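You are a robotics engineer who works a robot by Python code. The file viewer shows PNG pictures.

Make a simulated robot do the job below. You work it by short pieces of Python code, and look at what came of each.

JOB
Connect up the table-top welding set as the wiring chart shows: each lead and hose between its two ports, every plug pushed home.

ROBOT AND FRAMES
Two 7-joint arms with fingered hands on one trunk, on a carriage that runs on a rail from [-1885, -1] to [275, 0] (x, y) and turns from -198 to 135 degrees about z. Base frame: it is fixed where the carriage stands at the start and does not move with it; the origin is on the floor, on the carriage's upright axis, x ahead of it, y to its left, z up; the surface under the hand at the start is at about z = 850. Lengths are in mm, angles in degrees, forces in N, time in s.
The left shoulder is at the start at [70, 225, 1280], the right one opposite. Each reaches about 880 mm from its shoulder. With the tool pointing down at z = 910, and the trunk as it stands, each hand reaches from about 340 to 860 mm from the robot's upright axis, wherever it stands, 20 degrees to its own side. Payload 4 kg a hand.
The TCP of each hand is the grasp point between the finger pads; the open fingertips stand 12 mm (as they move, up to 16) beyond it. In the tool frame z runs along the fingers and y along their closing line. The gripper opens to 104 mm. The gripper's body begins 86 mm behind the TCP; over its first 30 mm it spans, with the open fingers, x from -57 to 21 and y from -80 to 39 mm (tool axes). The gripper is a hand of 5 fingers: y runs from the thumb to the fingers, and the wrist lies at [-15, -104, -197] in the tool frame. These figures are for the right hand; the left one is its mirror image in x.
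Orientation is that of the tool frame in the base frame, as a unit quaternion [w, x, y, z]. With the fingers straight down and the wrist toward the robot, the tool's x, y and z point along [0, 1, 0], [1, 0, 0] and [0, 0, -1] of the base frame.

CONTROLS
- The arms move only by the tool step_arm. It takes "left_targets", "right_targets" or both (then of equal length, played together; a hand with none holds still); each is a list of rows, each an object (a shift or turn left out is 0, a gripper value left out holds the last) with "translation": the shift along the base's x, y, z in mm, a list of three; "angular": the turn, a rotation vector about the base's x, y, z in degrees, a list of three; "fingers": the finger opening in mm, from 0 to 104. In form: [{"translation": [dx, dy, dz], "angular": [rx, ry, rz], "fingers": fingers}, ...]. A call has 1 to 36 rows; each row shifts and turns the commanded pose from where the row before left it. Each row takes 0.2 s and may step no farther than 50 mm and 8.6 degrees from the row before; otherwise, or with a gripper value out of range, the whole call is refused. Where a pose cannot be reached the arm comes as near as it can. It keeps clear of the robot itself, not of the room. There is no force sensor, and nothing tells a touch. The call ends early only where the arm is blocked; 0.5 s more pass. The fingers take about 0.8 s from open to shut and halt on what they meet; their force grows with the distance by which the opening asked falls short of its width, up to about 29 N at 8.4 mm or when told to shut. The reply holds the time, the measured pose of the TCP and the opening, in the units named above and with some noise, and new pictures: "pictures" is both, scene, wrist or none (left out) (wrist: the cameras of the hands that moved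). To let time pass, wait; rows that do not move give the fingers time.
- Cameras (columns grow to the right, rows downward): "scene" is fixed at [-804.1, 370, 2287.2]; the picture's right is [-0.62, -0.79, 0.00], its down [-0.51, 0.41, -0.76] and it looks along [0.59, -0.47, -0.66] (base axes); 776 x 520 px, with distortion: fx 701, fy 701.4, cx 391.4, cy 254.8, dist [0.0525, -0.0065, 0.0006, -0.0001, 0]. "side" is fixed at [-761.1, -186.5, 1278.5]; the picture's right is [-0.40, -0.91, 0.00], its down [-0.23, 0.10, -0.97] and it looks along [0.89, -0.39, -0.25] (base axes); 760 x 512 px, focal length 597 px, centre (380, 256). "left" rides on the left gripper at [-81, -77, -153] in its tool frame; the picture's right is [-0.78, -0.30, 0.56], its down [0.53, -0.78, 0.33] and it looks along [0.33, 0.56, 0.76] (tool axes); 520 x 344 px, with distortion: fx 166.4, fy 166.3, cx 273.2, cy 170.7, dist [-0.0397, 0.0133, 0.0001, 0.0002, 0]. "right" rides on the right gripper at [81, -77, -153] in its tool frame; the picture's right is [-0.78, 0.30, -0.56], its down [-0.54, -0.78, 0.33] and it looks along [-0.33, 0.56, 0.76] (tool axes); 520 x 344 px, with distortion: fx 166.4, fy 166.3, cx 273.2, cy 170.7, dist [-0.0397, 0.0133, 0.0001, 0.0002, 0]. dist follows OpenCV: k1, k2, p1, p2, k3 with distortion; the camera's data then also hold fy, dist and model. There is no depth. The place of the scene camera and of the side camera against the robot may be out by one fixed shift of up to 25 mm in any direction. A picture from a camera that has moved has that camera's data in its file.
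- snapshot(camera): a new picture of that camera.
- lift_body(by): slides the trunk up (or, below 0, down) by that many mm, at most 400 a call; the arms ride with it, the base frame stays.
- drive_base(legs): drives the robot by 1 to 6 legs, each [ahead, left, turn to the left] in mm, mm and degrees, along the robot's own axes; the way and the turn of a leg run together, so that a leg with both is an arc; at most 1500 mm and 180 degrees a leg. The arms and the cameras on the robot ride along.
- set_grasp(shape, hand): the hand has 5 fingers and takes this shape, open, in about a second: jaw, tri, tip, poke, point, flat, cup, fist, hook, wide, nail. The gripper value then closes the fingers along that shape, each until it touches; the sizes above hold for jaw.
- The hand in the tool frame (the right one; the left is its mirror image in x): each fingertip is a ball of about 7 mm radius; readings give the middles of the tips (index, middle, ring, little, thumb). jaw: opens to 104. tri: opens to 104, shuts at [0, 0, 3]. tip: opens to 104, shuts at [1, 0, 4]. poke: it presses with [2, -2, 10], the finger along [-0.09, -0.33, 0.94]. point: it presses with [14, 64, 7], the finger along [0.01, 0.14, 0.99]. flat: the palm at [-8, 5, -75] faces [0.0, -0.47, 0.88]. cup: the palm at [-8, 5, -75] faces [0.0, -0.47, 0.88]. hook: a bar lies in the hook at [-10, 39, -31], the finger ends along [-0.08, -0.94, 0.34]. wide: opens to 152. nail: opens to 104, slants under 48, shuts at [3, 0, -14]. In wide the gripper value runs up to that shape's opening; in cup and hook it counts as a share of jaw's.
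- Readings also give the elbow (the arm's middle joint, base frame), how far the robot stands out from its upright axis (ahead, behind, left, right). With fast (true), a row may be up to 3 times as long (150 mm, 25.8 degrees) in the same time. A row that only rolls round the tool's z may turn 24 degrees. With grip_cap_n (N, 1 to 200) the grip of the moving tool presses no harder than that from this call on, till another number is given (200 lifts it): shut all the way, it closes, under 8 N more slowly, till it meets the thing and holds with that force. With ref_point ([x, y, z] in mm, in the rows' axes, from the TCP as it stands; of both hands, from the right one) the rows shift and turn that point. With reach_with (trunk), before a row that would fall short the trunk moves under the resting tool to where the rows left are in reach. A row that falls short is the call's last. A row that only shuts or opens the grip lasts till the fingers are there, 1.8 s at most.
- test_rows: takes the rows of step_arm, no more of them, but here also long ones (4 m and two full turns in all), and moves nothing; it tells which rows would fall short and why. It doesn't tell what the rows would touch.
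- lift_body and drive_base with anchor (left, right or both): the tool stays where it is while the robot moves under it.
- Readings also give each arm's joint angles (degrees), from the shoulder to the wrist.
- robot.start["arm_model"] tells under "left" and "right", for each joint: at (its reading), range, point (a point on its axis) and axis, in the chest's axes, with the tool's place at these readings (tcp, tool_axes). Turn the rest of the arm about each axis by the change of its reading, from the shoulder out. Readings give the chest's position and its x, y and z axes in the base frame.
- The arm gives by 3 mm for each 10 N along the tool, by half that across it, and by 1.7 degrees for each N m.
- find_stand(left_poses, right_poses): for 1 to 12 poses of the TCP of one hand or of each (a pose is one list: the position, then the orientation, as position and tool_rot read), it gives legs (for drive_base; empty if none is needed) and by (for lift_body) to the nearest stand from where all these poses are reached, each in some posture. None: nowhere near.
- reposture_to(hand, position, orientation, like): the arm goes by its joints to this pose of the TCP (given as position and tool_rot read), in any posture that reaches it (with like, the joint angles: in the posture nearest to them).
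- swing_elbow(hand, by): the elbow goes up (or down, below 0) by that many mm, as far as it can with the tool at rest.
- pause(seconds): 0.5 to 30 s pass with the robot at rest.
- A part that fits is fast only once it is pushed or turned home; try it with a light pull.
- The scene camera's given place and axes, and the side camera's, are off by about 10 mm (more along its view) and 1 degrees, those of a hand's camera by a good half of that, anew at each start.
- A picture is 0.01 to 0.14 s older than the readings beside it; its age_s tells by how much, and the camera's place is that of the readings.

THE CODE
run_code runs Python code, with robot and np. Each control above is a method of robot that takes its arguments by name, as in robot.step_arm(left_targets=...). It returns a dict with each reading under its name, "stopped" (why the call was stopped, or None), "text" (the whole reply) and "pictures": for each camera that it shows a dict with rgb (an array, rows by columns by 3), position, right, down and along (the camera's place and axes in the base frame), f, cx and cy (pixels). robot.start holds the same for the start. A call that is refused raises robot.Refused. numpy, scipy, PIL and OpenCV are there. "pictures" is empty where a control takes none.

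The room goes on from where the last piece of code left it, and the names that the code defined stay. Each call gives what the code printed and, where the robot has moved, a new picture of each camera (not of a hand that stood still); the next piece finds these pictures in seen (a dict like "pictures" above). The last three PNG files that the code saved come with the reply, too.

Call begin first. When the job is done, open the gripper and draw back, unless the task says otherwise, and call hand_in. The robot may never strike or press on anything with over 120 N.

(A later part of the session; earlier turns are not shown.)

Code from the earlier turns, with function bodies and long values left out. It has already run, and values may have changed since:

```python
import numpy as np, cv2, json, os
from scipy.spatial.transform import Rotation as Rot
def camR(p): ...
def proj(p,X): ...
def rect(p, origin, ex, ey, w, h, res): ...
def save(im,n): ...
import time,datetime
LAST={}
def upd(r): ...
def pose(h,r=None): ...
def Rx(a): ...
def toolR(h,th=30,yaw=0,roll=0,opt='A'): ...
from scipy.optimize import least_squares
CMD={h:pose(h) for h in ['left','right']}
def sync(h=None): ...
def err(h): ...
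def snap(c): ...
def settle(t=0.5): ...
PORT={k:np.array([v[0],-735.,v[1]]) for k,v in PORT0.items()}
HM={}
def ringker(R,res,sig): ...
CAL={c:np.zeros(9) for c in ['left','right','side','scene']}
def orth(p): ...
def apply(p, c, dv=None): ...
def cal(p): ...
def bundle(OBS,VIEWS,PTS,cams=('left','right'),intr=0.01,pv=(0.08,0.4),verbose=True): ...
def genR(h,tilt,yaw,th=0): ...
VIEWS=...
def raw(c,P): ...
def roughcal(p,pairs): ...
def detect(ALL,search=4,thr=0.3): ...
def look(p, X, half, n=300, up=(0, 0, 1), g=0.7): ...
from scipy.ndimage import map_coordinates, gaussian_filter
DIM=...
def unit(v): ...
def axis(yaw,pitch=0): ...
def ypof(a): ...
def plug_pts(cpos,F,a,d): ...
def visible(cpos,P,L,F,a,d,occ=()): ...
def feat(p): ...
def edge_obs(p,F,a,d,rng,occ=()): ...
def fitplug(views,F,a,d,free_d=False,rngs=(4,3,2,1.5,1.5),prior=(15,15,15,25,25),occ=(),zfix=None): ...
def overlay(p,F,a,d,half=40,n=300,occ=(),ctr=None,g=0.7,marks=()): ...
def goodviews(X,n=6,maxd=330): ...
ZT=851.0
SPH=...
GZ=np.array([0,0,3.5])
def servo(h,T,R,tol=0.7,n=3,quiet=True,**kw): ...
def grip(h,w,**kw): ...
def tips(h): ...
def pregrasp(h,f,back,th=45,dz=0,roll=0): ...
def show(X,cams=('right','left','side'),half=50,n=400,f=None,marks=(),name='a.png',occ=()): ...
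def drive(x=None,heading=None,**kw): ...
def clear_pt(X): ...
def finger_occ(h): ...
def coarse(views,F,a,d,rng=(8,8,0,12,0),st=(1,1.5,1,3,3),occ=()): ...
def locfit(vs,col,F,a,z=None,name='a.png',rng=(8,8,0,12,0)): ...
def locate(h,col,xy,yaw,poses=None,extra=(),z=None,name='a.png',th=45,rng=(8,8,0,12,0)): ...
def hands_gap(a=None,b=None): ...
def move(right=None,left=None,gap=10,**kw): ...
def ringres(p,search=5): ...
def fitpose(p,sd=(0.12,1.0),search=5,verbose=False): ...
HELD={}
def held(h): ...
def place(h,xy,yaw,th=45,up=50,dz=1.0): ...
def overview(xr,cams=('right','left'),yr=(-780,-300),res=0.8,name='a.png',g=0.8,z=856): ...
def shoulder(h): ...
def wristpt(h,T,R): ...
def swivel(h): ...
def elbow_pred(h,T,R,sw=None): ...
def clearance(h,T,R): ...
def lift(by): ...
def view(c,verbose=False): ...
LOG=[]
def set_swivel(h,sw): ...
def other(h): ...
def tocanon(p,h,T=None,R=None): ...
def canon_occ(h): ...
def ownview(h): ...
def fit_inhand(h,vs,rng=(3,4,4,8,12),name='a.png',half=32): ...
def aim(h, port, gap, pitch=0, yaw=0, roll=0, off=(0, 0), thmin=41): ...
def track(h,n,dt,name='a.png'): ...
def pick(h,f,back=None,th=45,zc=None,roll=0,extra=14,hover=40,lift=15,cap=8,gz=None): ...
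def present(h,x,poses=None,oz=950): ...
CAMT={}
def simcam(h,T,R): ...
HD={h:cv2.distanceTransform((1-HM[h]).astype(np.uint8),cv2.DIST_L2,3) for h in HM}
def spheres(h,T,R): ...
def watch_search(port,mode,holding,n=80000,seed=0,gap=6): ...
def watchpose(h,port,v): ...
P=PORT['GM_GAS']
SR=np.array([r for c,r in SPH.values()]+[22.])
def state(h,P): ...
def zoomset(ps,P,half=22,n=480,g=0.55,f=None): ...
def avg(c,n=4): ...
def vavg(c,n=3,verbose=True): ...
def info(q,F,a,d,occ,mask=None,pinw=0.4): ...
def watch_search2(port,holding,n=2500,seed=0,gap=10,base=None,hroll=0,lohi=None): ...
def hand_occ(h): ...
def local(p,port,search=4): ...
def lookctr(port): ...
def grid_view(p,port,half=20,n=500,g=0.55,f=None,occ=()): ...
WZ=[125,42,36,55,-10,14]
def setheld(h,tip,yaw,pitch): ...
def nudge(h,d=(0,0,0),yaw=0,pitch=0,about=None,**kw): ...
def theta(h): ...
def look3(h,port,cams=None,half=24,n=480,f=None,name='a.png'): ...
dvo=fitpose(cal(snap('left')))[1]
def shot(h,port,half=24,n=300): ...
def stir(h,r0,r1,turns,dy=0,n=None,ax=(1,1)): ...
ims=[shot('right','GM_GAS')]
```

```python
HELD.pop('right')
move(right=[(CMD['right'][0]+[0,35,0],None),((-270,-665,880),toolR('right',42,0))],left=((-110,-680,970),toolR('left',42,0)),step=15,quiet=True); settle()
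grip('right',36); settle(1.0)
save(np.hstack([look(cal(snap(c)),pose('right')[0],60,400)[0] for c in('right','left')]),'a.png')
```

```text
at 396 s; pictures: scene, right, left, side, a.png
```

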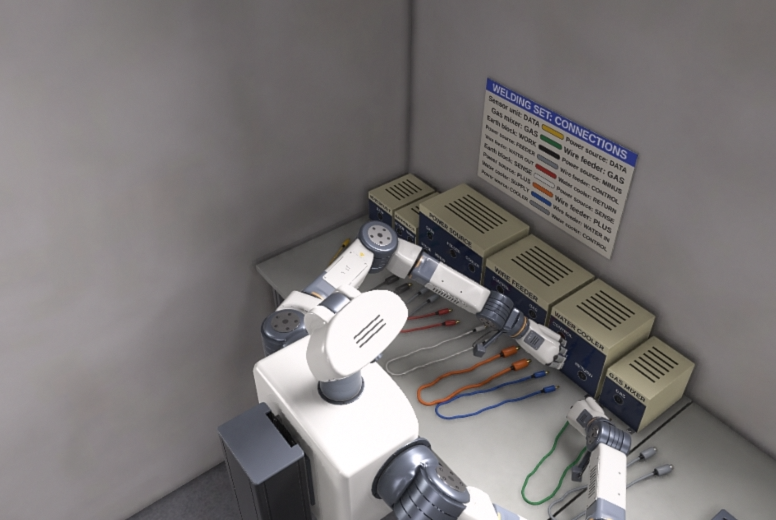

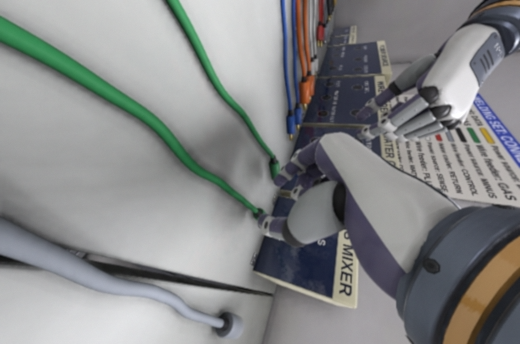

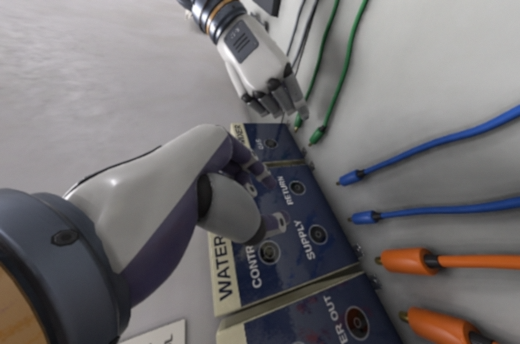

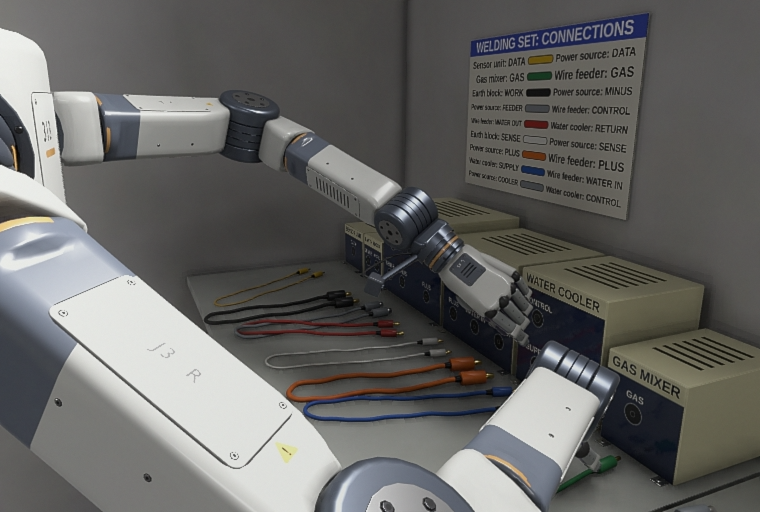

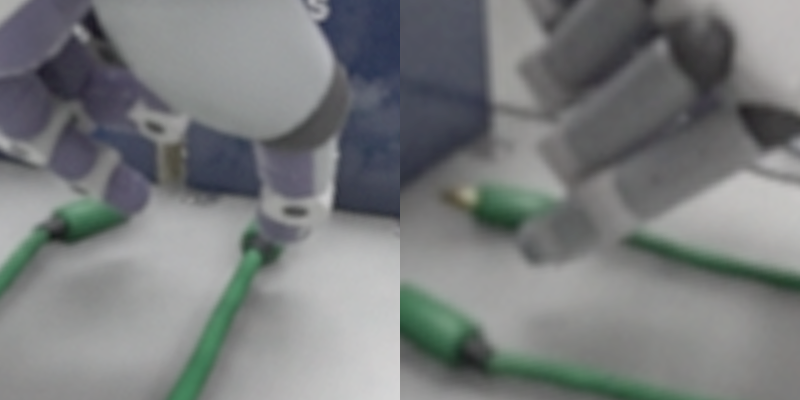

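```python
move(right=((-290,-650,940),toolR('right',38,-15)),quiet=True); settle()
ALL=VIEWS+LOG
OBS=detect(ALL,search=5,thr=0.38); cnt={}
for i,k,f in OBS: cnt[i]=cnt.get(i,0)+1
OBS=[o for o in OBS if cnt[o[0]]>=3]; print(len(ALL),len(OBS))
keys=list(PORT); vi=sorted({o[0] for o in OBS}); byv={i:[(keys.index(k),f['uv']) for j,k,f in OBS if j==i] for i in vi}
from scipy.sparse import lil_matrix
row=np.array([0 if PORT[k][2]<900 else (2 if PORT[k][2]>950 else 1) for k in keys])
def unp(x):
    X=np.c_[x[18:36],np.full(18,x[36]),x[37:40][row]]; return {'left':x[:9],'right':x[9:18]},X,x[40:].reshape(-1,6)
def res(x):
    C,X,DV=unp(x); out=[]
    for a,i in enumerate(vi):
        q=apply(ALL[i],C[ALL[i]['cam']],DV[a]); out.append(((proj(q,X[[k for k,_ in byv[i]]])-np.array([u for _,u in byv[i]]))/0.12).ravel()); out.append(DV[a]/np.array([.09]*3+[.8]*3))
    return np.concatenate(out+[C[c]/np.array([1.5,1.5,1.5,15,15,15,.3,.7,.7]) for c in C])
x0=np.r_[CAL['left'],CAL['right'],[PORT[k][0] for k in keys],-750.4,895.7,910.5,971,np.zeros(6*len(vi))]
S=lil_matrix((len(res(x0)),len(x0))); S[:,:40]=1; r0=0
for a,i in enumerate(vi): n=2*len(byv[i])+6; S[r0:r0+n,40+6*a:46+6*a]=1; r0+=n
t0=time.time(); o=least_squares(res,x0,jac_sparsity=S,loss='soft_l1',f_scale=2,x_scale='jac',tr_options={'atol':1e-12,'btol':1e-12},max_nfev=30); print(time.time()-t0,np.sqrt((o.fun**2).mean()))
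C,X,DV=unp(o.x); print({c:np.round(C[c],2).tolist() for c in C}); print(np.round(o.x[18:40],2).tolist()); print(np.round(DV.std(0),2).tolist())
```

```text
58 211
7.745778560638428 0.46980887119117404
{'left': [0.56, -0.06, -0.85, -0.82, 7.42, 11.86, -0.19, -0.07, -0.38], 'right': [-0.74, 0.04, -0.26, -1.3, 1.0, 2.53, 0.01, -0.89, -0.3]}
[695.78, 592.77, 538.51, 460.54, 395.42, 280.49, 445.43, 340.45, 260.45, 170.4, 95.26, 20.23, 145.32, 25.25, -79.83, -160.01, -74.88, -270.19, -750.14, 895.93, 910.8, 971.18]
[0.03, 0.04, 0.04, 0.51, 0.52, 0.47]
at 398 s; pictures: scene, right, side
```

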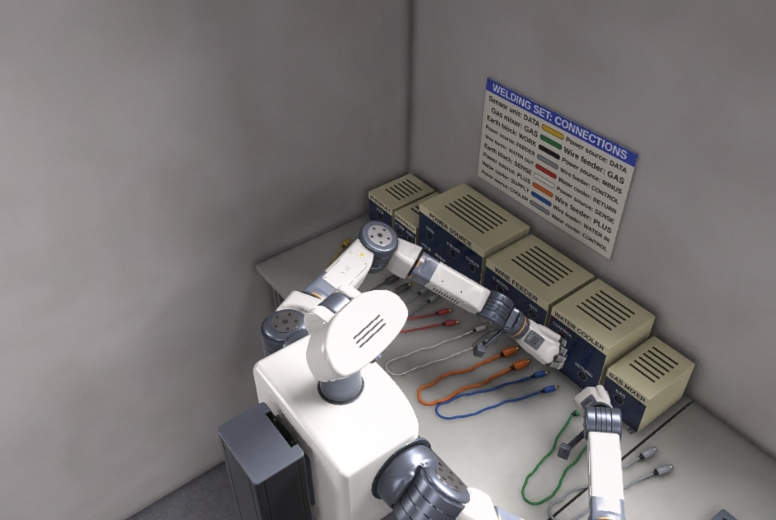

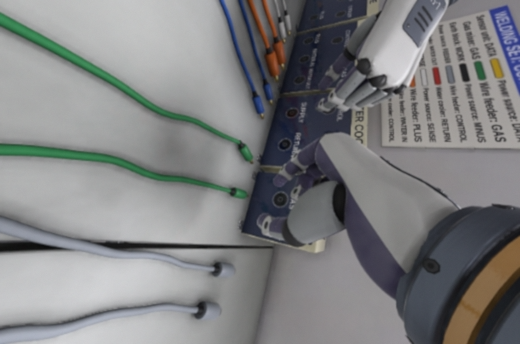

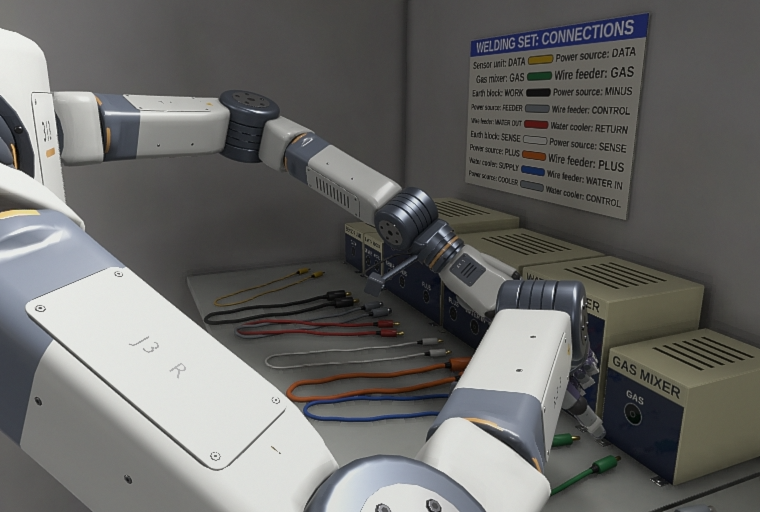

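```python
for c in C: CAL[c]=C[c].copy()
for k,x in zip(keys,X): PORT[k]=x.copy()
YF=float(X[0,1]); P=PORT['GM_GAS']
for h in('left','right'):
    p=cal(snap(h)); T,R=pose(h); CAMT[h]=(R.T@(p['position']-T),camR(p)@R,{k:p[k] for k in('f','fy','cx','cy','dist','cam')})
RV=[apply(ALL[i],CAL[ALL[i]['cam']],DV[a]) for a,i in enumerate(vi)]
TX0,TZ0,TRES=780.,1080.,0.5; TW,TH=2260,470
ii,jj=np.meshgrid(np.arange(TW),np.arange(TH)); XX=np.stack([TX0-ii*TRES,np.full(ii.shape,YF),TZ0-jj*TRES],-1)
L=[];Wt=[]
for p in RV:
    uv=np.nan_to_num(proj(p,XX),nan=-10).astype(np.float32)
    im=cv2.remap(p['rgb'],uv[...,0],uv[...,1],cv2.INTER_CUBIC).astype(np.float32)[...,:2].mean(2)
    ok=cv2.remap((HD[p['cam']]>5).astype(np.uint8),uv[...,0],uv[...,1],cv2.INTER_NEAREST)*(uv[...,0]>4)*(uv[...,0]<515)*(uv[...,1]>4)*(uv[...,1]<339)
    ok=ok*(np.linalg.norm(XX-p['position'],axis=2)<2.6*abs(p['position'][1]-YF))
    gy,gx=np.gradient(uv[...,0]); hy,hx=np.gradient(uv[...,1]); a=gx*gx+hx*hx; b=gx*gy+hx*hy; c=gy*gy+hy*hy
    smin=np.sqrt(np.maximum((a+c)/2-np.sqrt(((a-c)/2)**2+b*b),0))/TRES
    hdr=im[(ok>0)]; L.append(im/np.percentile(p['rgb'][...,:2].mean(2),60)); Wt.append((ok*smin).astype(np.float32))
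L=np.array(L);Wt=np.array(Wt)
top=np.argsort(-Wt,axis=0)[:3]; Lt=np.take_along_axis(L,top,0); Wq=np.take_along_axis(Wt,top,0)
TEX=np.where(Wq[2]>0,np.median(Lt,0),Lt[0]*(Wq[0]>0)).astype(np.float32); TEXQ=Wq[1]
v=(np.clip(TEX/1.3,0,1)**0.7*255).astype(np.uint8); save(np.vstack([v[:,:1130],v[:,1130:]]),'a.png')
```

```text
code68:16: RuntimeWarning: overflow encountered in multiply
  gy,gx=np.gradient(uv[...,0]); hy,hx=np.gradient(uv[...,1]); a=gx*gx+hx*hx; b=gx*gy+hx*hy; c=gy*gy+hy*hy
code68:16: RuntimeWarning: overflow encountered in add
  gy,gx=np.gradient(uv[...,0]); hy,hx=np.gradient(uv[...,1]); a=gx*gx+hx*hx; b=gx*gy+hx*hy; c=gy*gy+hy*hy
code68:17: RuntimeWarning: invalid value encountered in subtract
  smin=np.sqrt(np.maximum((a+c)/2-np.sqrt(((a-c)/2)**2+b*b),0))/TRES
code68:17: RuntimeWarning: overflow encountered in square
  smin=np.sqrt(np.maximum((a+c)/2-np.sqrt(((a-c)/2)**2+b*b),0))/TRES
code68:17: RuntimeWarning: overflow encountered in multiply
  smin=np.sqrt(np.maximum((a+c)/2-np.sqrt(((a-c)/2)**2+b*b),0))/TRES
code68:17: RuntimeWarning: overflow encountered in add
  smin=np.sqrt(np.maximum((a+c)/2-np.sqrt(((a-c)/2)**2+b*b),0))/TRES
at 398 s; pictures: a.png
```

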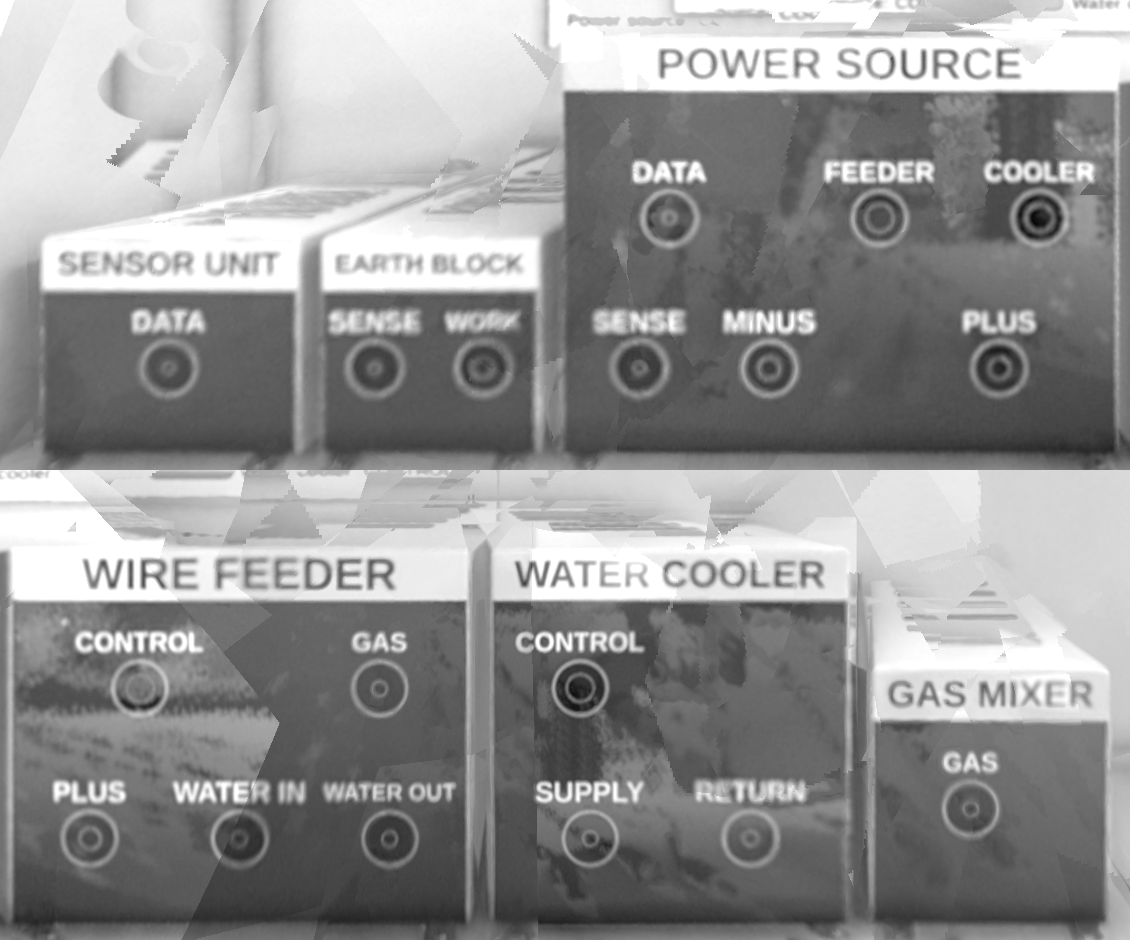

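```python
LW={'SU_DATA':36,'EB_SENSE':44,'EB_WORK':38,'PS_SENSE':46,'PS_MINUS':46,'PS_PLUS':36,'PS_DATA':36,'PS_FEEDER':54,'PS_COOLER':54,'WF_PLUS':36,'WF_WIN':66,'WF_WOUT':66,'WF_CONTROL':64,'WF_GAS':28,'WC_SUPPLY':54,'WC_RETURN':56,'WC_CONTROL':62,'GM_GAS':28}
LM=[]
for k,w in LW.items():
    x,_,z=PORT[k]
    if w<50: LM.append((x,z+23,min(w/2+2,23),8.5))
    else: LM+=[(x+w/4,z+23,w/4+1,8.5),(x-w/4,z+23,w/4+1,8.5)]
for a,b,z in((640,751,946),(518,612,946),(270,451,1046),(17,173,1026),(-197,-43,1026),(-331,-229,966)):
    n=int(round((b-a)/34)); LM+=[(a+(b-a)*(i+.5)/n,z+1,(b-a)/n/2,10.5) for i in range(n)]
def marks(p,search=5,thr=0.72):
    out=[];H,W=p['rgb'].shape[:2]; g=p['rgb'][...,:2].astype(np.float32).mean(2); q={**p,'rgb':g}
    for x,z,hw,hh in LM:
        i,j=int(round((TX0-x)/TRES)),int(round((TZ0-z)/TRES)); X=np.array([TX0-i*TRES,YF,TZ0-j*TRES]); a,b=int(hw/TRES),int(hh/TRES); sN=int(search/TRES)
        cs=proj(p,X+np.array([[sx*(hw+2),0,sz*(hh+2)] for sx in(-1,0,1) for sz in(-1,1)]+[[0,0,0],[1,0,0],[0,0,1]]))
        if not np.isfinite(cs).all() or cs.min()<2 or cs[:,0].max()>W-3 or cs[:,1].max()>H-3: continue
        if np.linalg.norm(X-p['position'])>4.5*abs(p['position'][1]-YF): continue
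        if p['cam'] in HD and (HD[p['cam']][cs[:,1].astype(int),cs[:,0].astype(int)]<1).any(): continue
        sx,sz=np.linalg.norm(cs[7]-cs[6]),np.linalg.norm(cs[8]-cs[6])
        if min(sx,sz)<0.2: continue
        sg=[np.sqrt(max((0.8/s_)**2-0.8**2,0.05))/TRES for s_ in(sz,sx)]; m=24
        t=gaussian_filter(TEX[max(j-b-m,0):j+b+m+1,max(i-a-m,0):i+a+m+1],sg); j0=j-b-max(j-b-m,0); i0=i-a-max(i-a-m,0); t=t[j0:j0+2*b+1,i0:i0+2*a+1]
        im=rect(q,X+np.array([(a+sN)*TRES,0,(b+sN)*TRES]),(-1,0,0),(0,0,-1),2*(a+sN)+1,2*(b+sN)+1,TRES)
        sc=cv2.matchTemplate(im,np.ascontiguousarray(t),cv2.TM_CCOEFF_NORMED); v,u=np.unravel_index(sc.argmax(),sc.shape)
        if sc[v,u]<thr or min(u,v)<1 or max(u,v)>2*sN-1: continue
        w=sc[v-1:v+2,u-1:u+2].astype(float); gr=np.array([w[1,2]-w[1,0],w[2,1]-w[0,1]])/2; hxy=(w[2,2]-w[2,0]-w[0,2]+w[0,0])/4
        Hs=-np.array([[w[1,2]-2*w[1,1]+w[1,0],hxy],[hxy,w[2,1]-2*w[1,1]+w[0,1]]])
        if np.linalg.eigvalsh(Hs)[0]<=0: continue
        d=np.clip(np.linalg.solve(Hs,gr),-1,1)+[u-sN,v-sN]; Y=X+np.array([-d[0]*TRES,0,-d[1]*TRES])
        out.append((X,proj(p,Y),float(sc[v,u])))
    return out
def fitpose(p,sd=(0.07,1.2),search=5,verbose=False):
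    o=[(PORT[k],g['uv'],0.16) for k,g in ringres(p,search)]+[(X,uv,0.10+1.0*(1-sc)) for X,uv,sc in marks(p,search)]
    if not o:
        if verbose: print(p['cam'],'no marks')
        return p,np.zeros(6)
    Xs=np.array([a for a,_,_ in o]);U=np.array([b for _,b,_ in o]);sg=np.array([c for _,_,c in o])[:,None]
    def f(v): return np.r_[((proj(apply(p,np.zeros(9),v),Xs)-U)/sg).ravel(),v[:3]/sd[0],v[3:]/sd[1]]
    r=least_squares(f,np.zeros(6),loss='soft_l1',f_scale=1.5); q=apply(p,np.zeros(9),r.x); q['dv']=r.x; q['nm']=len(o)
    if verbose: print(p['cam'],len(o),'dpos',np.round(r.x[3:],2).tolist(),'drot',np.round(r.x[:3],2).tolist(),'rms',np.sqrt((r.fun[:-6]**2).mean()).round(2),'sd',np.round(np.sqrt(np.diag(np.linalg.inv(r.jac.T@r.jac)))[3:],2).tolist())
    return q,r.x
def cam2tool(q):
    c,M,_=CAMT[q['cam']]; R=camR(q).T@M; U,_,Vt=np.linalg.svd(R); R=U@Vt; return q['position']-R@c,R
def truepose(h,verbose=False,n=1):
    q,dv=fitpose(avg(h,n),verbose=verbose); T,R=cam2tool(q); return T,R,q
R=toolR('right',43); T0=P+[0,45,3]
move(right=(T0,R),quiet=True); settle()
t0=time.time()
for d in [(0,0,0),(0,0,0),(0,-2,0),(0,-2,0),(1,0,0),(1,0,0),(-1,0,0),(-1,0,0),(0,0,1),(0,0,1),(0,0,-1),(0,0,-1),(0,2,0),(0,2,0)]:
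    move(right=(CMD['right'][0]+d,None),quiet=True,test=False); settle()
    T,_,q=truepose('right'); print(CMD['right'][0]-T0,'read',pose('right')[0]-T0,'seen',np.round(T-T0,2).tolist(),q.get('nm'))
print(time.time()-t0); truepose('right',True); truepose('left',True)
```

```text
[0. 0. 0.] read [-0.  -0.8  0.4] seen [0.74, -0.14, 0.64] 8
[0. 0. 0.] read [-0.  -0.8  0.4] seen [0.69, -0.09, 0.6] 8
[ 0. -2.  0.] read [ 0.7 -2.   0.4] seen [1.42, -2.84, 0.04] 8
[ 0. -4.  0.] read [ 0.5 -3.1 -0.7] seen [0.7, -4.16, -0.27] 10
[ 1. -4.  0.] read [ 1.5 -3.4 -0.4] seen [1.84, -4.97, 0.12] 10
[ 2. -4.  0.] read [ 3.2 -4.8 -0.1] seen [3.17, -5.08, -0.0] 10
[ 1. -4.  0.] read [ 2.1 -3.5 -0.7] seen [2.24, -4.27, -0.38] 10
[ 0. -4.  0.] read [ 0.5 -3.8 -1.5] seen [0.86, -4.41, -1.22] 10
[ 0. -4.  1.] read [ 1.3 -4.4 -0.8] seen [0.79, -4.48, 0.19] 10
[ 0. -4.  2.] read [ 0.1 -3.2  0.6] seen [0.37, -4.01, 1.11] 10
[ 0. -4.  1.] read [ 0.1 -3.2  0.6] seen [0.31, -3.95, 1.07] 10
[ 0. -4.  0.] read [-0.  -3.6 -0.4] seen [0.64, -4.13, -0.27] 10
[ 0. -2.  0.] read [-0.7 -3.1 -0.8] seen [0.52, -3.13, -0.35] 10
[0. 0. 0.] read [ 0.2  0.  -0.1] seen [0.94, -0.73, -0.61] 9
28.00606083869934
right 9 dpos [0.83, 0.11, -0.03] drot [-0.0, 0.07, -0.0] rms 1.07 sd [0.61, 0.56, 0.48]
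left 5 dpos [-0.68, 0.83, -0.53] drot [0.01, 0.02, -0.0] rms 0.17 sd [0.27, 0.28, 0.29]
at 413 s; pictures: scene, right, side
```

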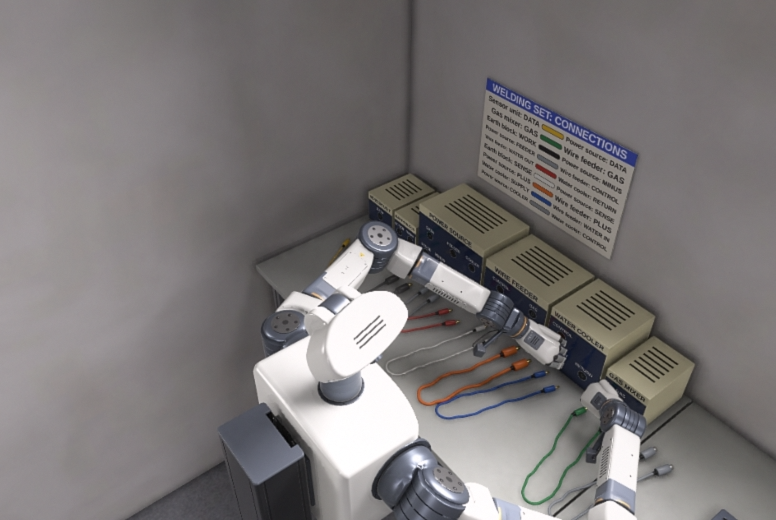

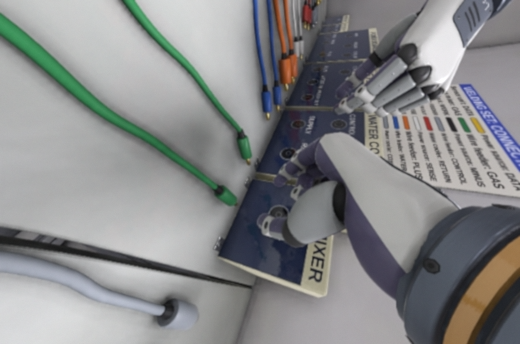

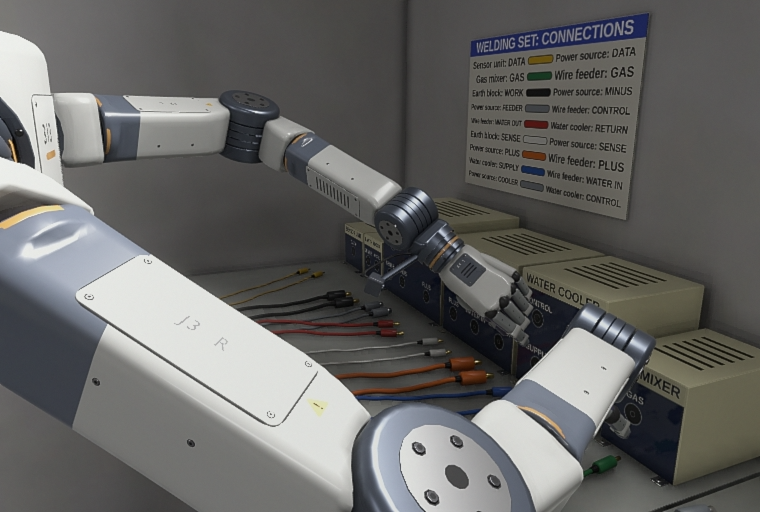

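```python
def maps(p,col):
    key='mp_'+col
    if key not in p:
        im=gaussian_filter(p['rgb'].astype(np.float32),(0.4,0.4,0)); R_,G,B=im[...,0],im[...,1],im[...,2]; Y=im.mean(2); nn=np.sqrt((Y+15)/85)
        body={'green':(G-(R_+B)/2)/30,'blue':(B-R_)/55,'red':(R_-(G+B)/2)/50,'orange':(R_-B)/80,'yellow':((R_+G)/2-B)/70,'white':(R_+G)/2/45,'grey':(R_+G)/2/32,'black':-B/22}[col]/nn
        pin=((R_+G)/2-B)/24/nn if col!='grey' else (R_+G)/2/32/nn
        p[key]=[body,pin,-np.sqrt(B+4)/1.6]
    return p[key]
LMAP=np.array([0,0,0,1,1,2])
def sampleL(mp,S,L):
    V=np.zeros(S.shape[:-1],np.float32)
    for k in range(3):
        m=LMAP[L]==k
        if m.any(): V[m]=map_coordinates(mp[k],[S[m][...,1],S[m][...,0]],order=1,mode='nearest')
    return V
def geom(p,F,a,d,occ):
    P_,N,L=plug_pts(p['position'],F,a,d); ok=visible(p['position'],P_,L,F,a,d,occ); uv=proj(p,P_); H,W=p['rgb'].shape[:2]
    ok&=np.isfinite(uv).all(1); uv=np.nan_to_num(uv); n=np.nan_to_num(proj(p,P_+0.2*N)-uv,nan=1)
    tg=np.cross(N,P_-p['position']); tg/=np.linalg.norm(tg,axis=1)[:,None]; t2=np.nan_to_num(proj(p,P_+0.2*tg)-uv,nan=1); n2=np.c_[-t2[:,1],t2[:,0]]; n2/=np.linalg.norm(n2,axis=1)[:,None]+1e-12
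    n=n2*np.sign((n2*n).sum(1))[:,None]; ok&=(uv[:,0]>3)&(uv[:,0]<W-4)&(uv[:,1]>3)&(uv[:,1]<H-4)
    if p.get('cam') in HM and not p.get('nomask'): ok&=HM[p['cam']][np.clip(uv[:,1].astype(int),0,H-1),np.clip(uv[:,0].astype(int),0,W-1)]==0
    return P_,L,uv,n,ok
def edge2(p,F,a,d,col,rng,occ):
    P_,L,uv,n,ok=geom(p,F,a,d,occ); ts=np.arange(-rng-0.5,rng+0.51,0.25); V=sampleL(maps(p,col),uv[:,None]+n[:,None]*ts[None,:,None],L)
    G=V[:,:-4]-V[:,4:]; tc=ts[2:-2]; j=(G*np.exp(-0.5*(tc/(rng*1.0))**2)).argmax(1); ii=np.arange(len(L))
    for _ in range(3):
        j=np.clip(j,1,len(tc)-2); j=j+(G[ii,j+1]>G[ii,j]).astype(int)-(G[ii,j-1]>np.maximum(G[ii,j],G[ii,j+1])).astype(int)
    ok&=(j>0)&(j<len(tc)-1); j=np.clip(j,1,len(tc)-2); den=G[ii,j-1]-2*G[ii,j]+G[ii,j+1]
    off=tc[j]+0.25*np.clip(0.5*(G[ii,j-1]-G[ii,j+1])/np.where(den<0,den,-1),-1,1)
    w=np.clip(G[ii,j]/0.3,0,1)*ok*(G[ii,j]>0.07)*np.where(L==5,0.4,np.where((L==1)|(L==2),0.7,1))
    return uv+n*off[:,None],n,w
def hyp(x):  # x: cx,cz,s,yaw,pitch in the canonical hand frame
    a=axis(x[3],x[4]); return np.array([x[0],-2.5,x[1]])+a*x[2],a
def unhyp(F,a):
    s_=(F[1]+2.5)/a[1]; c=F-a*s_; return np.r_[c[0],c[2],s_,ypof(a)]
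def fithand(h,vs,sd=(0.7,1.0,1.2,3.5,6),ntry=500,verbose=True):
    g=HELD[h]; R=toolR(h,45); d=g['d']; col=g['col']; x0=unhyp(R@g['F'],R@g['a']); sd=np.array(sd,float)
    ft=np.array(LAST[h+'_fingertips']); x0[0]=0.3*x0[0]+0.7*(R@(ft[0]+ft[4])/2)[0]
    occ=canon_occ(h)+[(c,r) for c,r,n in zip(spheres(h,np.zeros(3),R)[:-1],SR[:-1],SPH) if n in('lilk','ringk','midk','idxk','prox')]
    F0,a0=hyp(x0); Gs=[geom(p,F0,a0,d,occ) for p in vs]; rs=np.random.RandomState(0); Xs=x0+rs.randn(3000,5)*sd*1.2; S=-0.5*(((Xs-x0)/sd)**2).sum(1)*0.25
    A=np.array([hyp(x) for x in Xs]); M=Rot.from_rotvec(np.cross(a0,A[:,1])).as_matrix()
    for p,(P_,L,uv,n,ok) in zip(vs,Gs):
        if not ok.any(): continue
        Q=A[:,0][None]+np.einsum('kij,nj->nki',M,P_[ok]-F0); U=np.nan_to_num(proj(p,Q)); nn=n[ok][:,None]*0.8; mp=maps(p,col)
        S+=np.clip(sampleL(mp,U-nn,L[ok])-sampleL(mp,U+nn,L[ok]),-0.5,0.7).sum(0)
    x=Xs[S.argmax()].copy()
    for rng in(1.5,1.2,1.2):
        F,a=hyp(x); E=[edge2(p,F,a,d,col,rng,occ) for p in vs]
        def res(z):
            F,a=hyp(z); return np.concatenate([np.nan_to_num(((proj(p,plug_pts(p['position'],F,a,d)[0])-t)*n).sum(1))*w/0.6 for p,(t,n,w) in zip(vs,E)]+[(z-x0)/sd])
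        o=least_squares(res,x,loss='soft_l1',f_scale=1.0,max_nfev=10); x=o.x
    F,a=hyp(x); g['F']=R.T@F; g['a']=R.T@a; g['occ']=occ
    if verbose: print(h,'prior',x0,'fit',x,'n',[int((e[2]>0.3).sum()) for e in E])
    return x
TP={}
def measure(h,port,side=False,name='a.png',sd=(0.7,1.0,1.2,3.5,6),n=400,obs=True,verbose=True):
    T,R,q=truepose(h,n=2); ps=[]
    if obs: ps.append(fitpose(avg(other(h),3))[0])
    if side: ps.append(fitpose(avg('side',2),sd=(0.15,3))[0])
    vs=[tocanon(p,h,T,R) for p in ps+[q]]; fithand(h,vs,sd,verbose=verbose); g=HELD[h]
    f=dict(F=T+R@g['F'],a=R@g['a'],d=g['d']); f['tip']=f['F']+f['a']*g['d'][3]-PORT[port]; f['yp']=np.array(ypof(f['a'])); f['T']=T; f['R']=R
    print('tip-port',np.round(f['tip'],1),'yaw,pitch',f['yp'],'theta',round(theta(h),1),'marks',[p.get('nm') for p in ps+[q]],'w',LAST[h+'_width'])
    if name:
        M=R@toolR(h,45).T; occ=[(T+M@c,r) for c,r in g['occ']]; q['nomask']=True
        save(np.hstack([grid_view(p,port,27,n,f=f,occ=occ)[0] for p in ps]+[overlay(q,f['F'],f['a'],f['d'],25,n,occ=occ)]),name)
    return f
move(right=((-290,-640,930),toolR('right',38,-10)),fr=28,quiet=True); settle()
overview((-400,-150),yr=(-760,-600),res=0.5,cams=('right',))
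```

```text
at 414 s; pictures: scene, right, side, a.png
```

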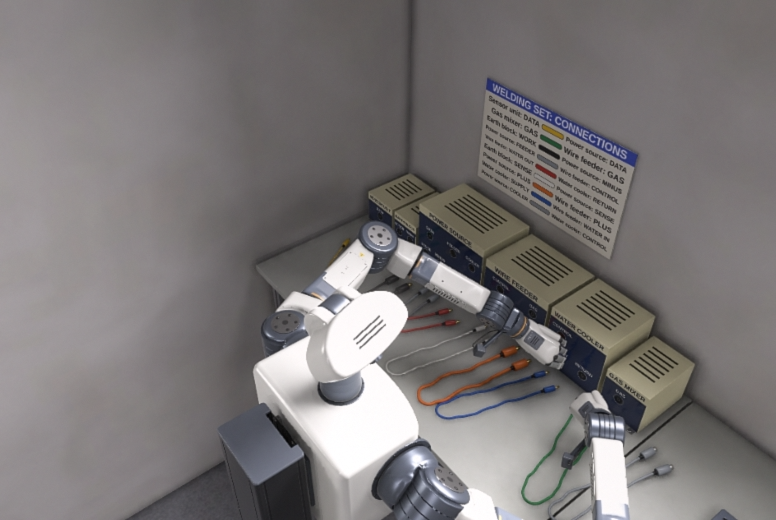

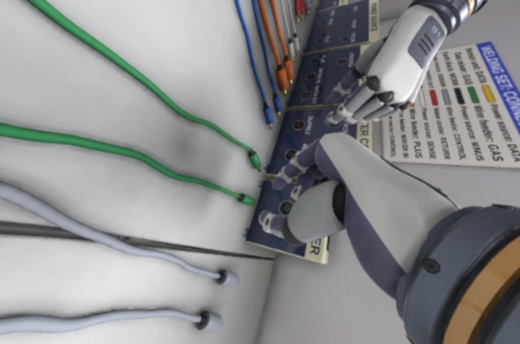

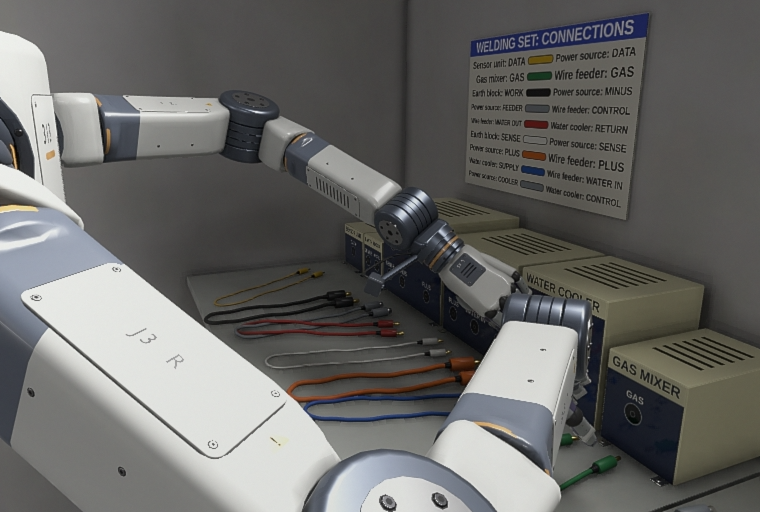

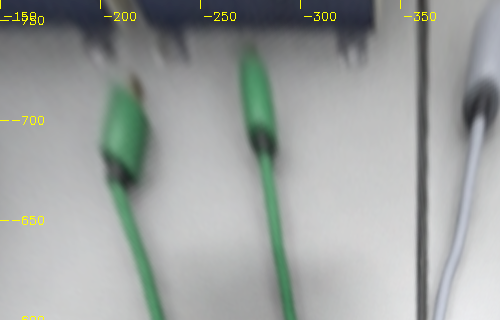

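```python
def findplug(vs,col,xy,yaw,sd=(7,7,0.7,10,1.5),z=None,name='b.png',mcol=None,n=330,N=6000):
    d=DIM[col]; mc=mcol or col; sd=np.array(sd,float); a0=axis(yaw); x0=np.r_[np.array([*xy,z or ZT+d[0]])-a0*d[1]/2,yaw,0]
    def H(x): a=axis(x[3],x[4]); return x[:3]+a*d[1]/2,a
    x=x0.copy(); rs=np.random.RandomState(0)
    for sc,nn_,off in((1.0,N,1.3),(0.25,N//2,0.9)):
        F0,a0=H(x); Xs=x+rs.randn(nn_,5)*np.maximum(sd*sc,np.minimum(sd,[1,1,0.5,1.5,1])); S=-0.125*(((Xs-x0)/sd)**2).sum(1)
        yw,pt=np.radians(Xs[:,3]),np.radians(Xs[:,4]); A=np.c_[np.sin(yw)*np.cos(pt),-np.cos(yw)*np.cos(pt),np.sin(pt)]; Fs=Xs[:,:3]+A*d[1]/2; M=Rot.from_rotvec(np.cross(a0,A)).as_matrix()
        for p in vs:
            P_,L,uv,nrm,ok=geom(p,F0,a0,d,())
            if not ok.any(): continue
            U=np.nan_to_num(proj(p,Fs[None]+np.einsum('kij,nj->nki',M,P_[ok]-F0))); nv=nrm[ok][:,None]*off; mp=maps(p,mc)
            S+=np.clip(sampleL(mp,U-nv,L[ok])-sampleL(mp,U+nv,L[ok]),-0.5,0.7).sum(0)
        x=Xs[S.argmax()].copy()
    for rng in(2,1.3,1.2):
        F,a=H(x); E=[edge2(p,F,a,d,mc,rng,()) for p in vs]
        def res(z_):
            F,a=H(z_); return np.concatenate([np.nan_to_num(((proj(p,plug_pts(p['position'],F,a,d)[0])-t)*n_).sum(1))*w/0.6 for p,(t,n_,w) in zip(vs,E)]+[(z_-x0)/sd])
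        o=least_squares(res,x,loss='soft_l1',max_nfev=10); x=o.x
    F,a=H(x); f=dict(F=F,a=a,yp=x[3:].copy(),d=d,col=col,n=[int((e[2]>0.3).sum()) for e in E]); print(col,'F',F,'yp',f['yp'],'n',f['n'],'score',round(S.max()))
    if name: save(np.hstack([overlay(p,F,a,d,38,n) for p in vs]),name)
    return f
def vw(c): return fitpose(cal(snap(c)),sd=(0.07,1.2) if c in HD else (0.15,3))[0]
def pick(h,f,back=None,th=47,zc=None,roll=0,extra=14,hover=35,lift=18,cap=12):
    d=f['d']; back=back or d[1]*0.62
    T,R=pregrasp(h,f,back,th,0,roll); w=2*d[0]+extra
    zc=zc or max(f['F'][2]-0.5,858.3); T[2]+=zc-(ZT+d[0])
    move(**{h:[(T+[0,0,hover],R),(T+[0,0,12],R)],'f'+h[0]:w},quiet=True,step=25); settle()
    e=truepose(h)[0]-(T+[0,0,12]); move(**{h:(CMD[h][0]+[0,0,-12]-e*[0.9,0.9,0.7],R)},step=6,quiet=True); settle()
    Tm,Rm,_=truepose(h); e=Tm-T
    if np.linalg.norm(e[:2])>1.4 or e[2]>0.9:
        move(**{h:(CMD[h][0]-[e[0]*0.8,e[1]*0.8,min(max(e[2],0),1.3)],R)},quiet=True,test=False); settle(); Tm,Rm,_=truepose(h); e=Tm-T
    grip(h,0,grip_cap_n=cap); settle()
    Ft=Rm.T@(f['F']-Tm); at=Rm.T@f['a']; ft=np.array(LAST[h+'_fingertips']); Ft[1]=(ft[0,1]+ft[4,1])/2; at[1]=0
    HELD[h]=dict(F=Ft,a=unit(at),d=d,col=f.get('col'))
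    if lift: move(**{h:(CMD[h][0]+[0,0,lift],None)},step=8,quiet=True); settle()
    print(h,'pick err',e,'w',LAST[h+'_width'],LAST[h+'_fingertips'][0],LAST[h+'_fingertips'][4])
    if LAST[h+'_width']<4: raise RuntimeError('pick failed')
def droop(h,deg):
    R=toolR(h,45); g=HELD[h]; M=R.T@Rx(-deg)@R; g['F']=GZ+M@(g['F']-GZ); g['a']=M@g['a']
fR=findplug([vw('right'),vw('left')],'green',(-276,-722),7)
pick('right',fR); droop('right',4)
T,R=aim('right','GM_GAS',8)
move(right=[(T+[0,12,-10],R),(T,R)],left=watchpose('right','GM_GAS',WZ),quiet=True,step=20); settle()
m=measure('right','GM_GAS',side=True)
```

```text
green F [-279.2 -710.4  860. ] yp [7.2 0.2] n [49, 55] score 61
right pick err [-0.8  0.9 -0.6] w 9.0 [2.3, 11.5, 3.5] [0.3, -12.7, 3.2]
right prior [-0.6 -1.4 17.9  0.   2.1] fit [-1.9 -2.8 18.8 -2.1  1.7] n [23, 12, 22]
tip-port [-1.   6.1 -1.8] yaw,pitch [-1.8 -0.3] theta 43.2 marks [6, 16, 5] w 9.0
at 424 s; pictures: scene, right, left, side, b.png, a.png
```

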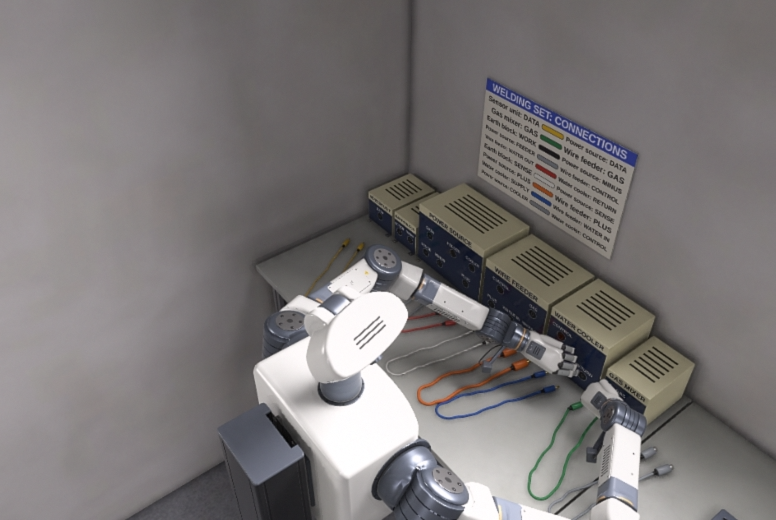

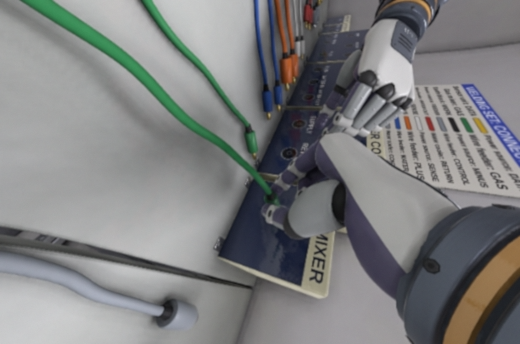

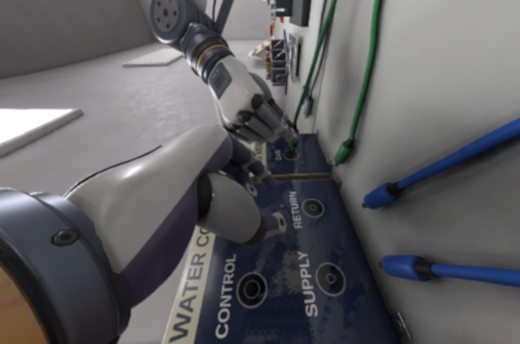

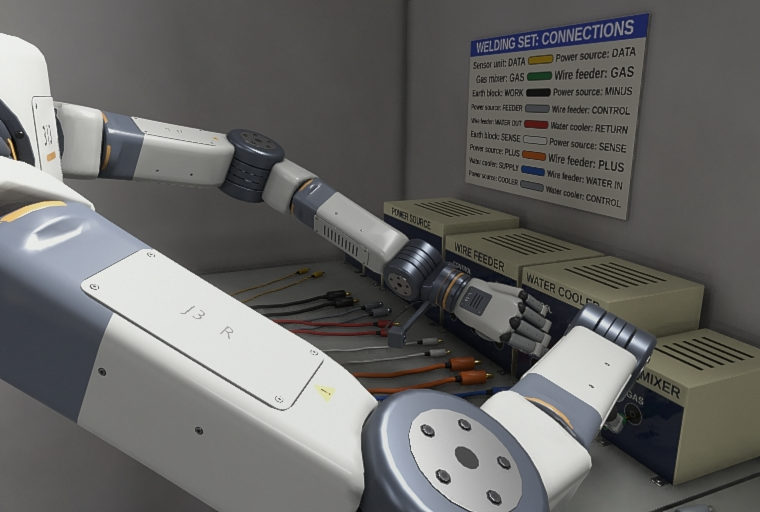

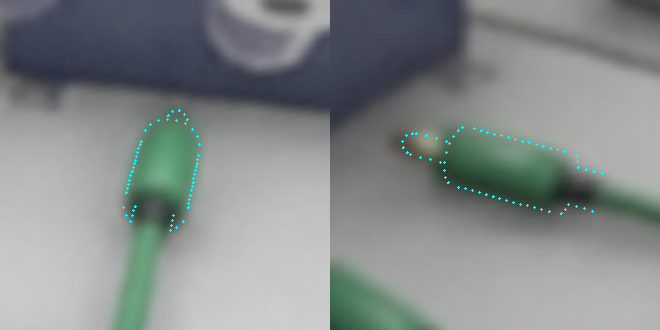

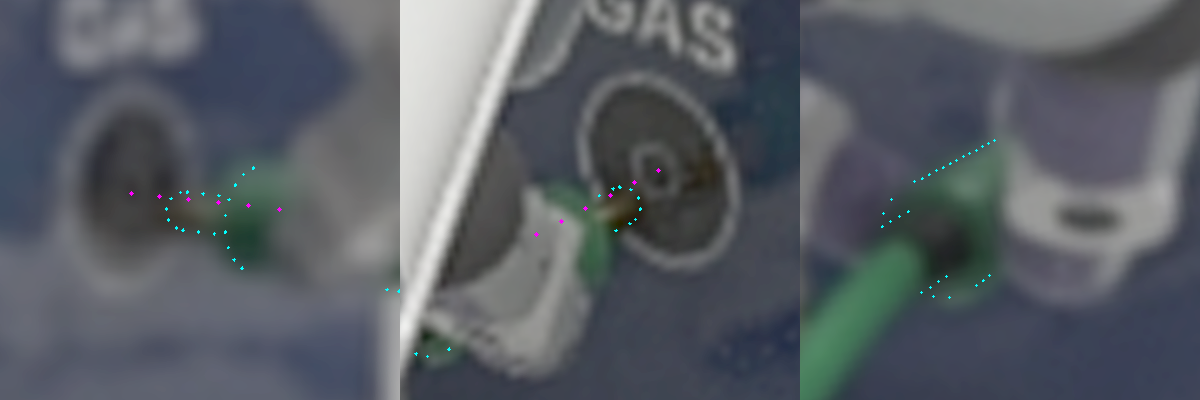

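```python
def depth(h,port):
    T,R,q=truepose(h); g=HELD[h]; tip=T+R@(g['F']+g['a']*g['d'][3])-PORT[port]; lag=T-CMD[h][0]
    print('  tip',np.round(tip,1),'lag',np.round(lag,1),'w',LAST[h+'_width'],LAST[h+'_fingertips'][0],LAST[h+'_fingertips'][4],q.get('nm')); return tip,lag
nudge('right',(1.0,-3.5,1.8)); tip,lag0=depth('right','GM_GAS')
if np.hypot(tip[0],tip[2])>0.7: nudge('right',(-tip[0],0,-tip[2])); tip,lag0=depth('right','GM_GAS')
dvo=fitpose(cal(snap('left')))[1]
ims=[shot('right','GM_GAS')]
stir('right',0.8,1.0,3,dy=-(tip[1]+2.0)); tip,lag=depth('right','GM_GAS'); ims.append(shot('right','GM_GAS'))
for i in range(3):
    if lag[1]-lag0[1]>2.2: break
    stir('right',1.0,1.0,2,dy=-2); tip,lag=depth('right','GM_GAS'); ims.append(shot('right','GM_GAS'))
save(np.hstack(ims),'a.png')
```

```text
tip [-0.4  3.1 -0.4] lag [ 0.9 -0.5 -0.7] w 9.0 [2.3, 11.5, 3.5] [0.3, -12.7, 3.2] 6
  tip [ 1.   0.2 -1.2] lag [ 2.3  1.7 -1.4] w 9.2 [0.2, 10.0, 4.2] [0.9, -13.9, 2.8] 6
  tip [ 1.4 -0.4 -0.7] lag [ 2.8  3.1 -0.8] w 9.8 [0.2, 10.0, 4.2] [0.9, -13.9, 2.8] 6
at 435 s; pictures: scene, right, side, a.png
```

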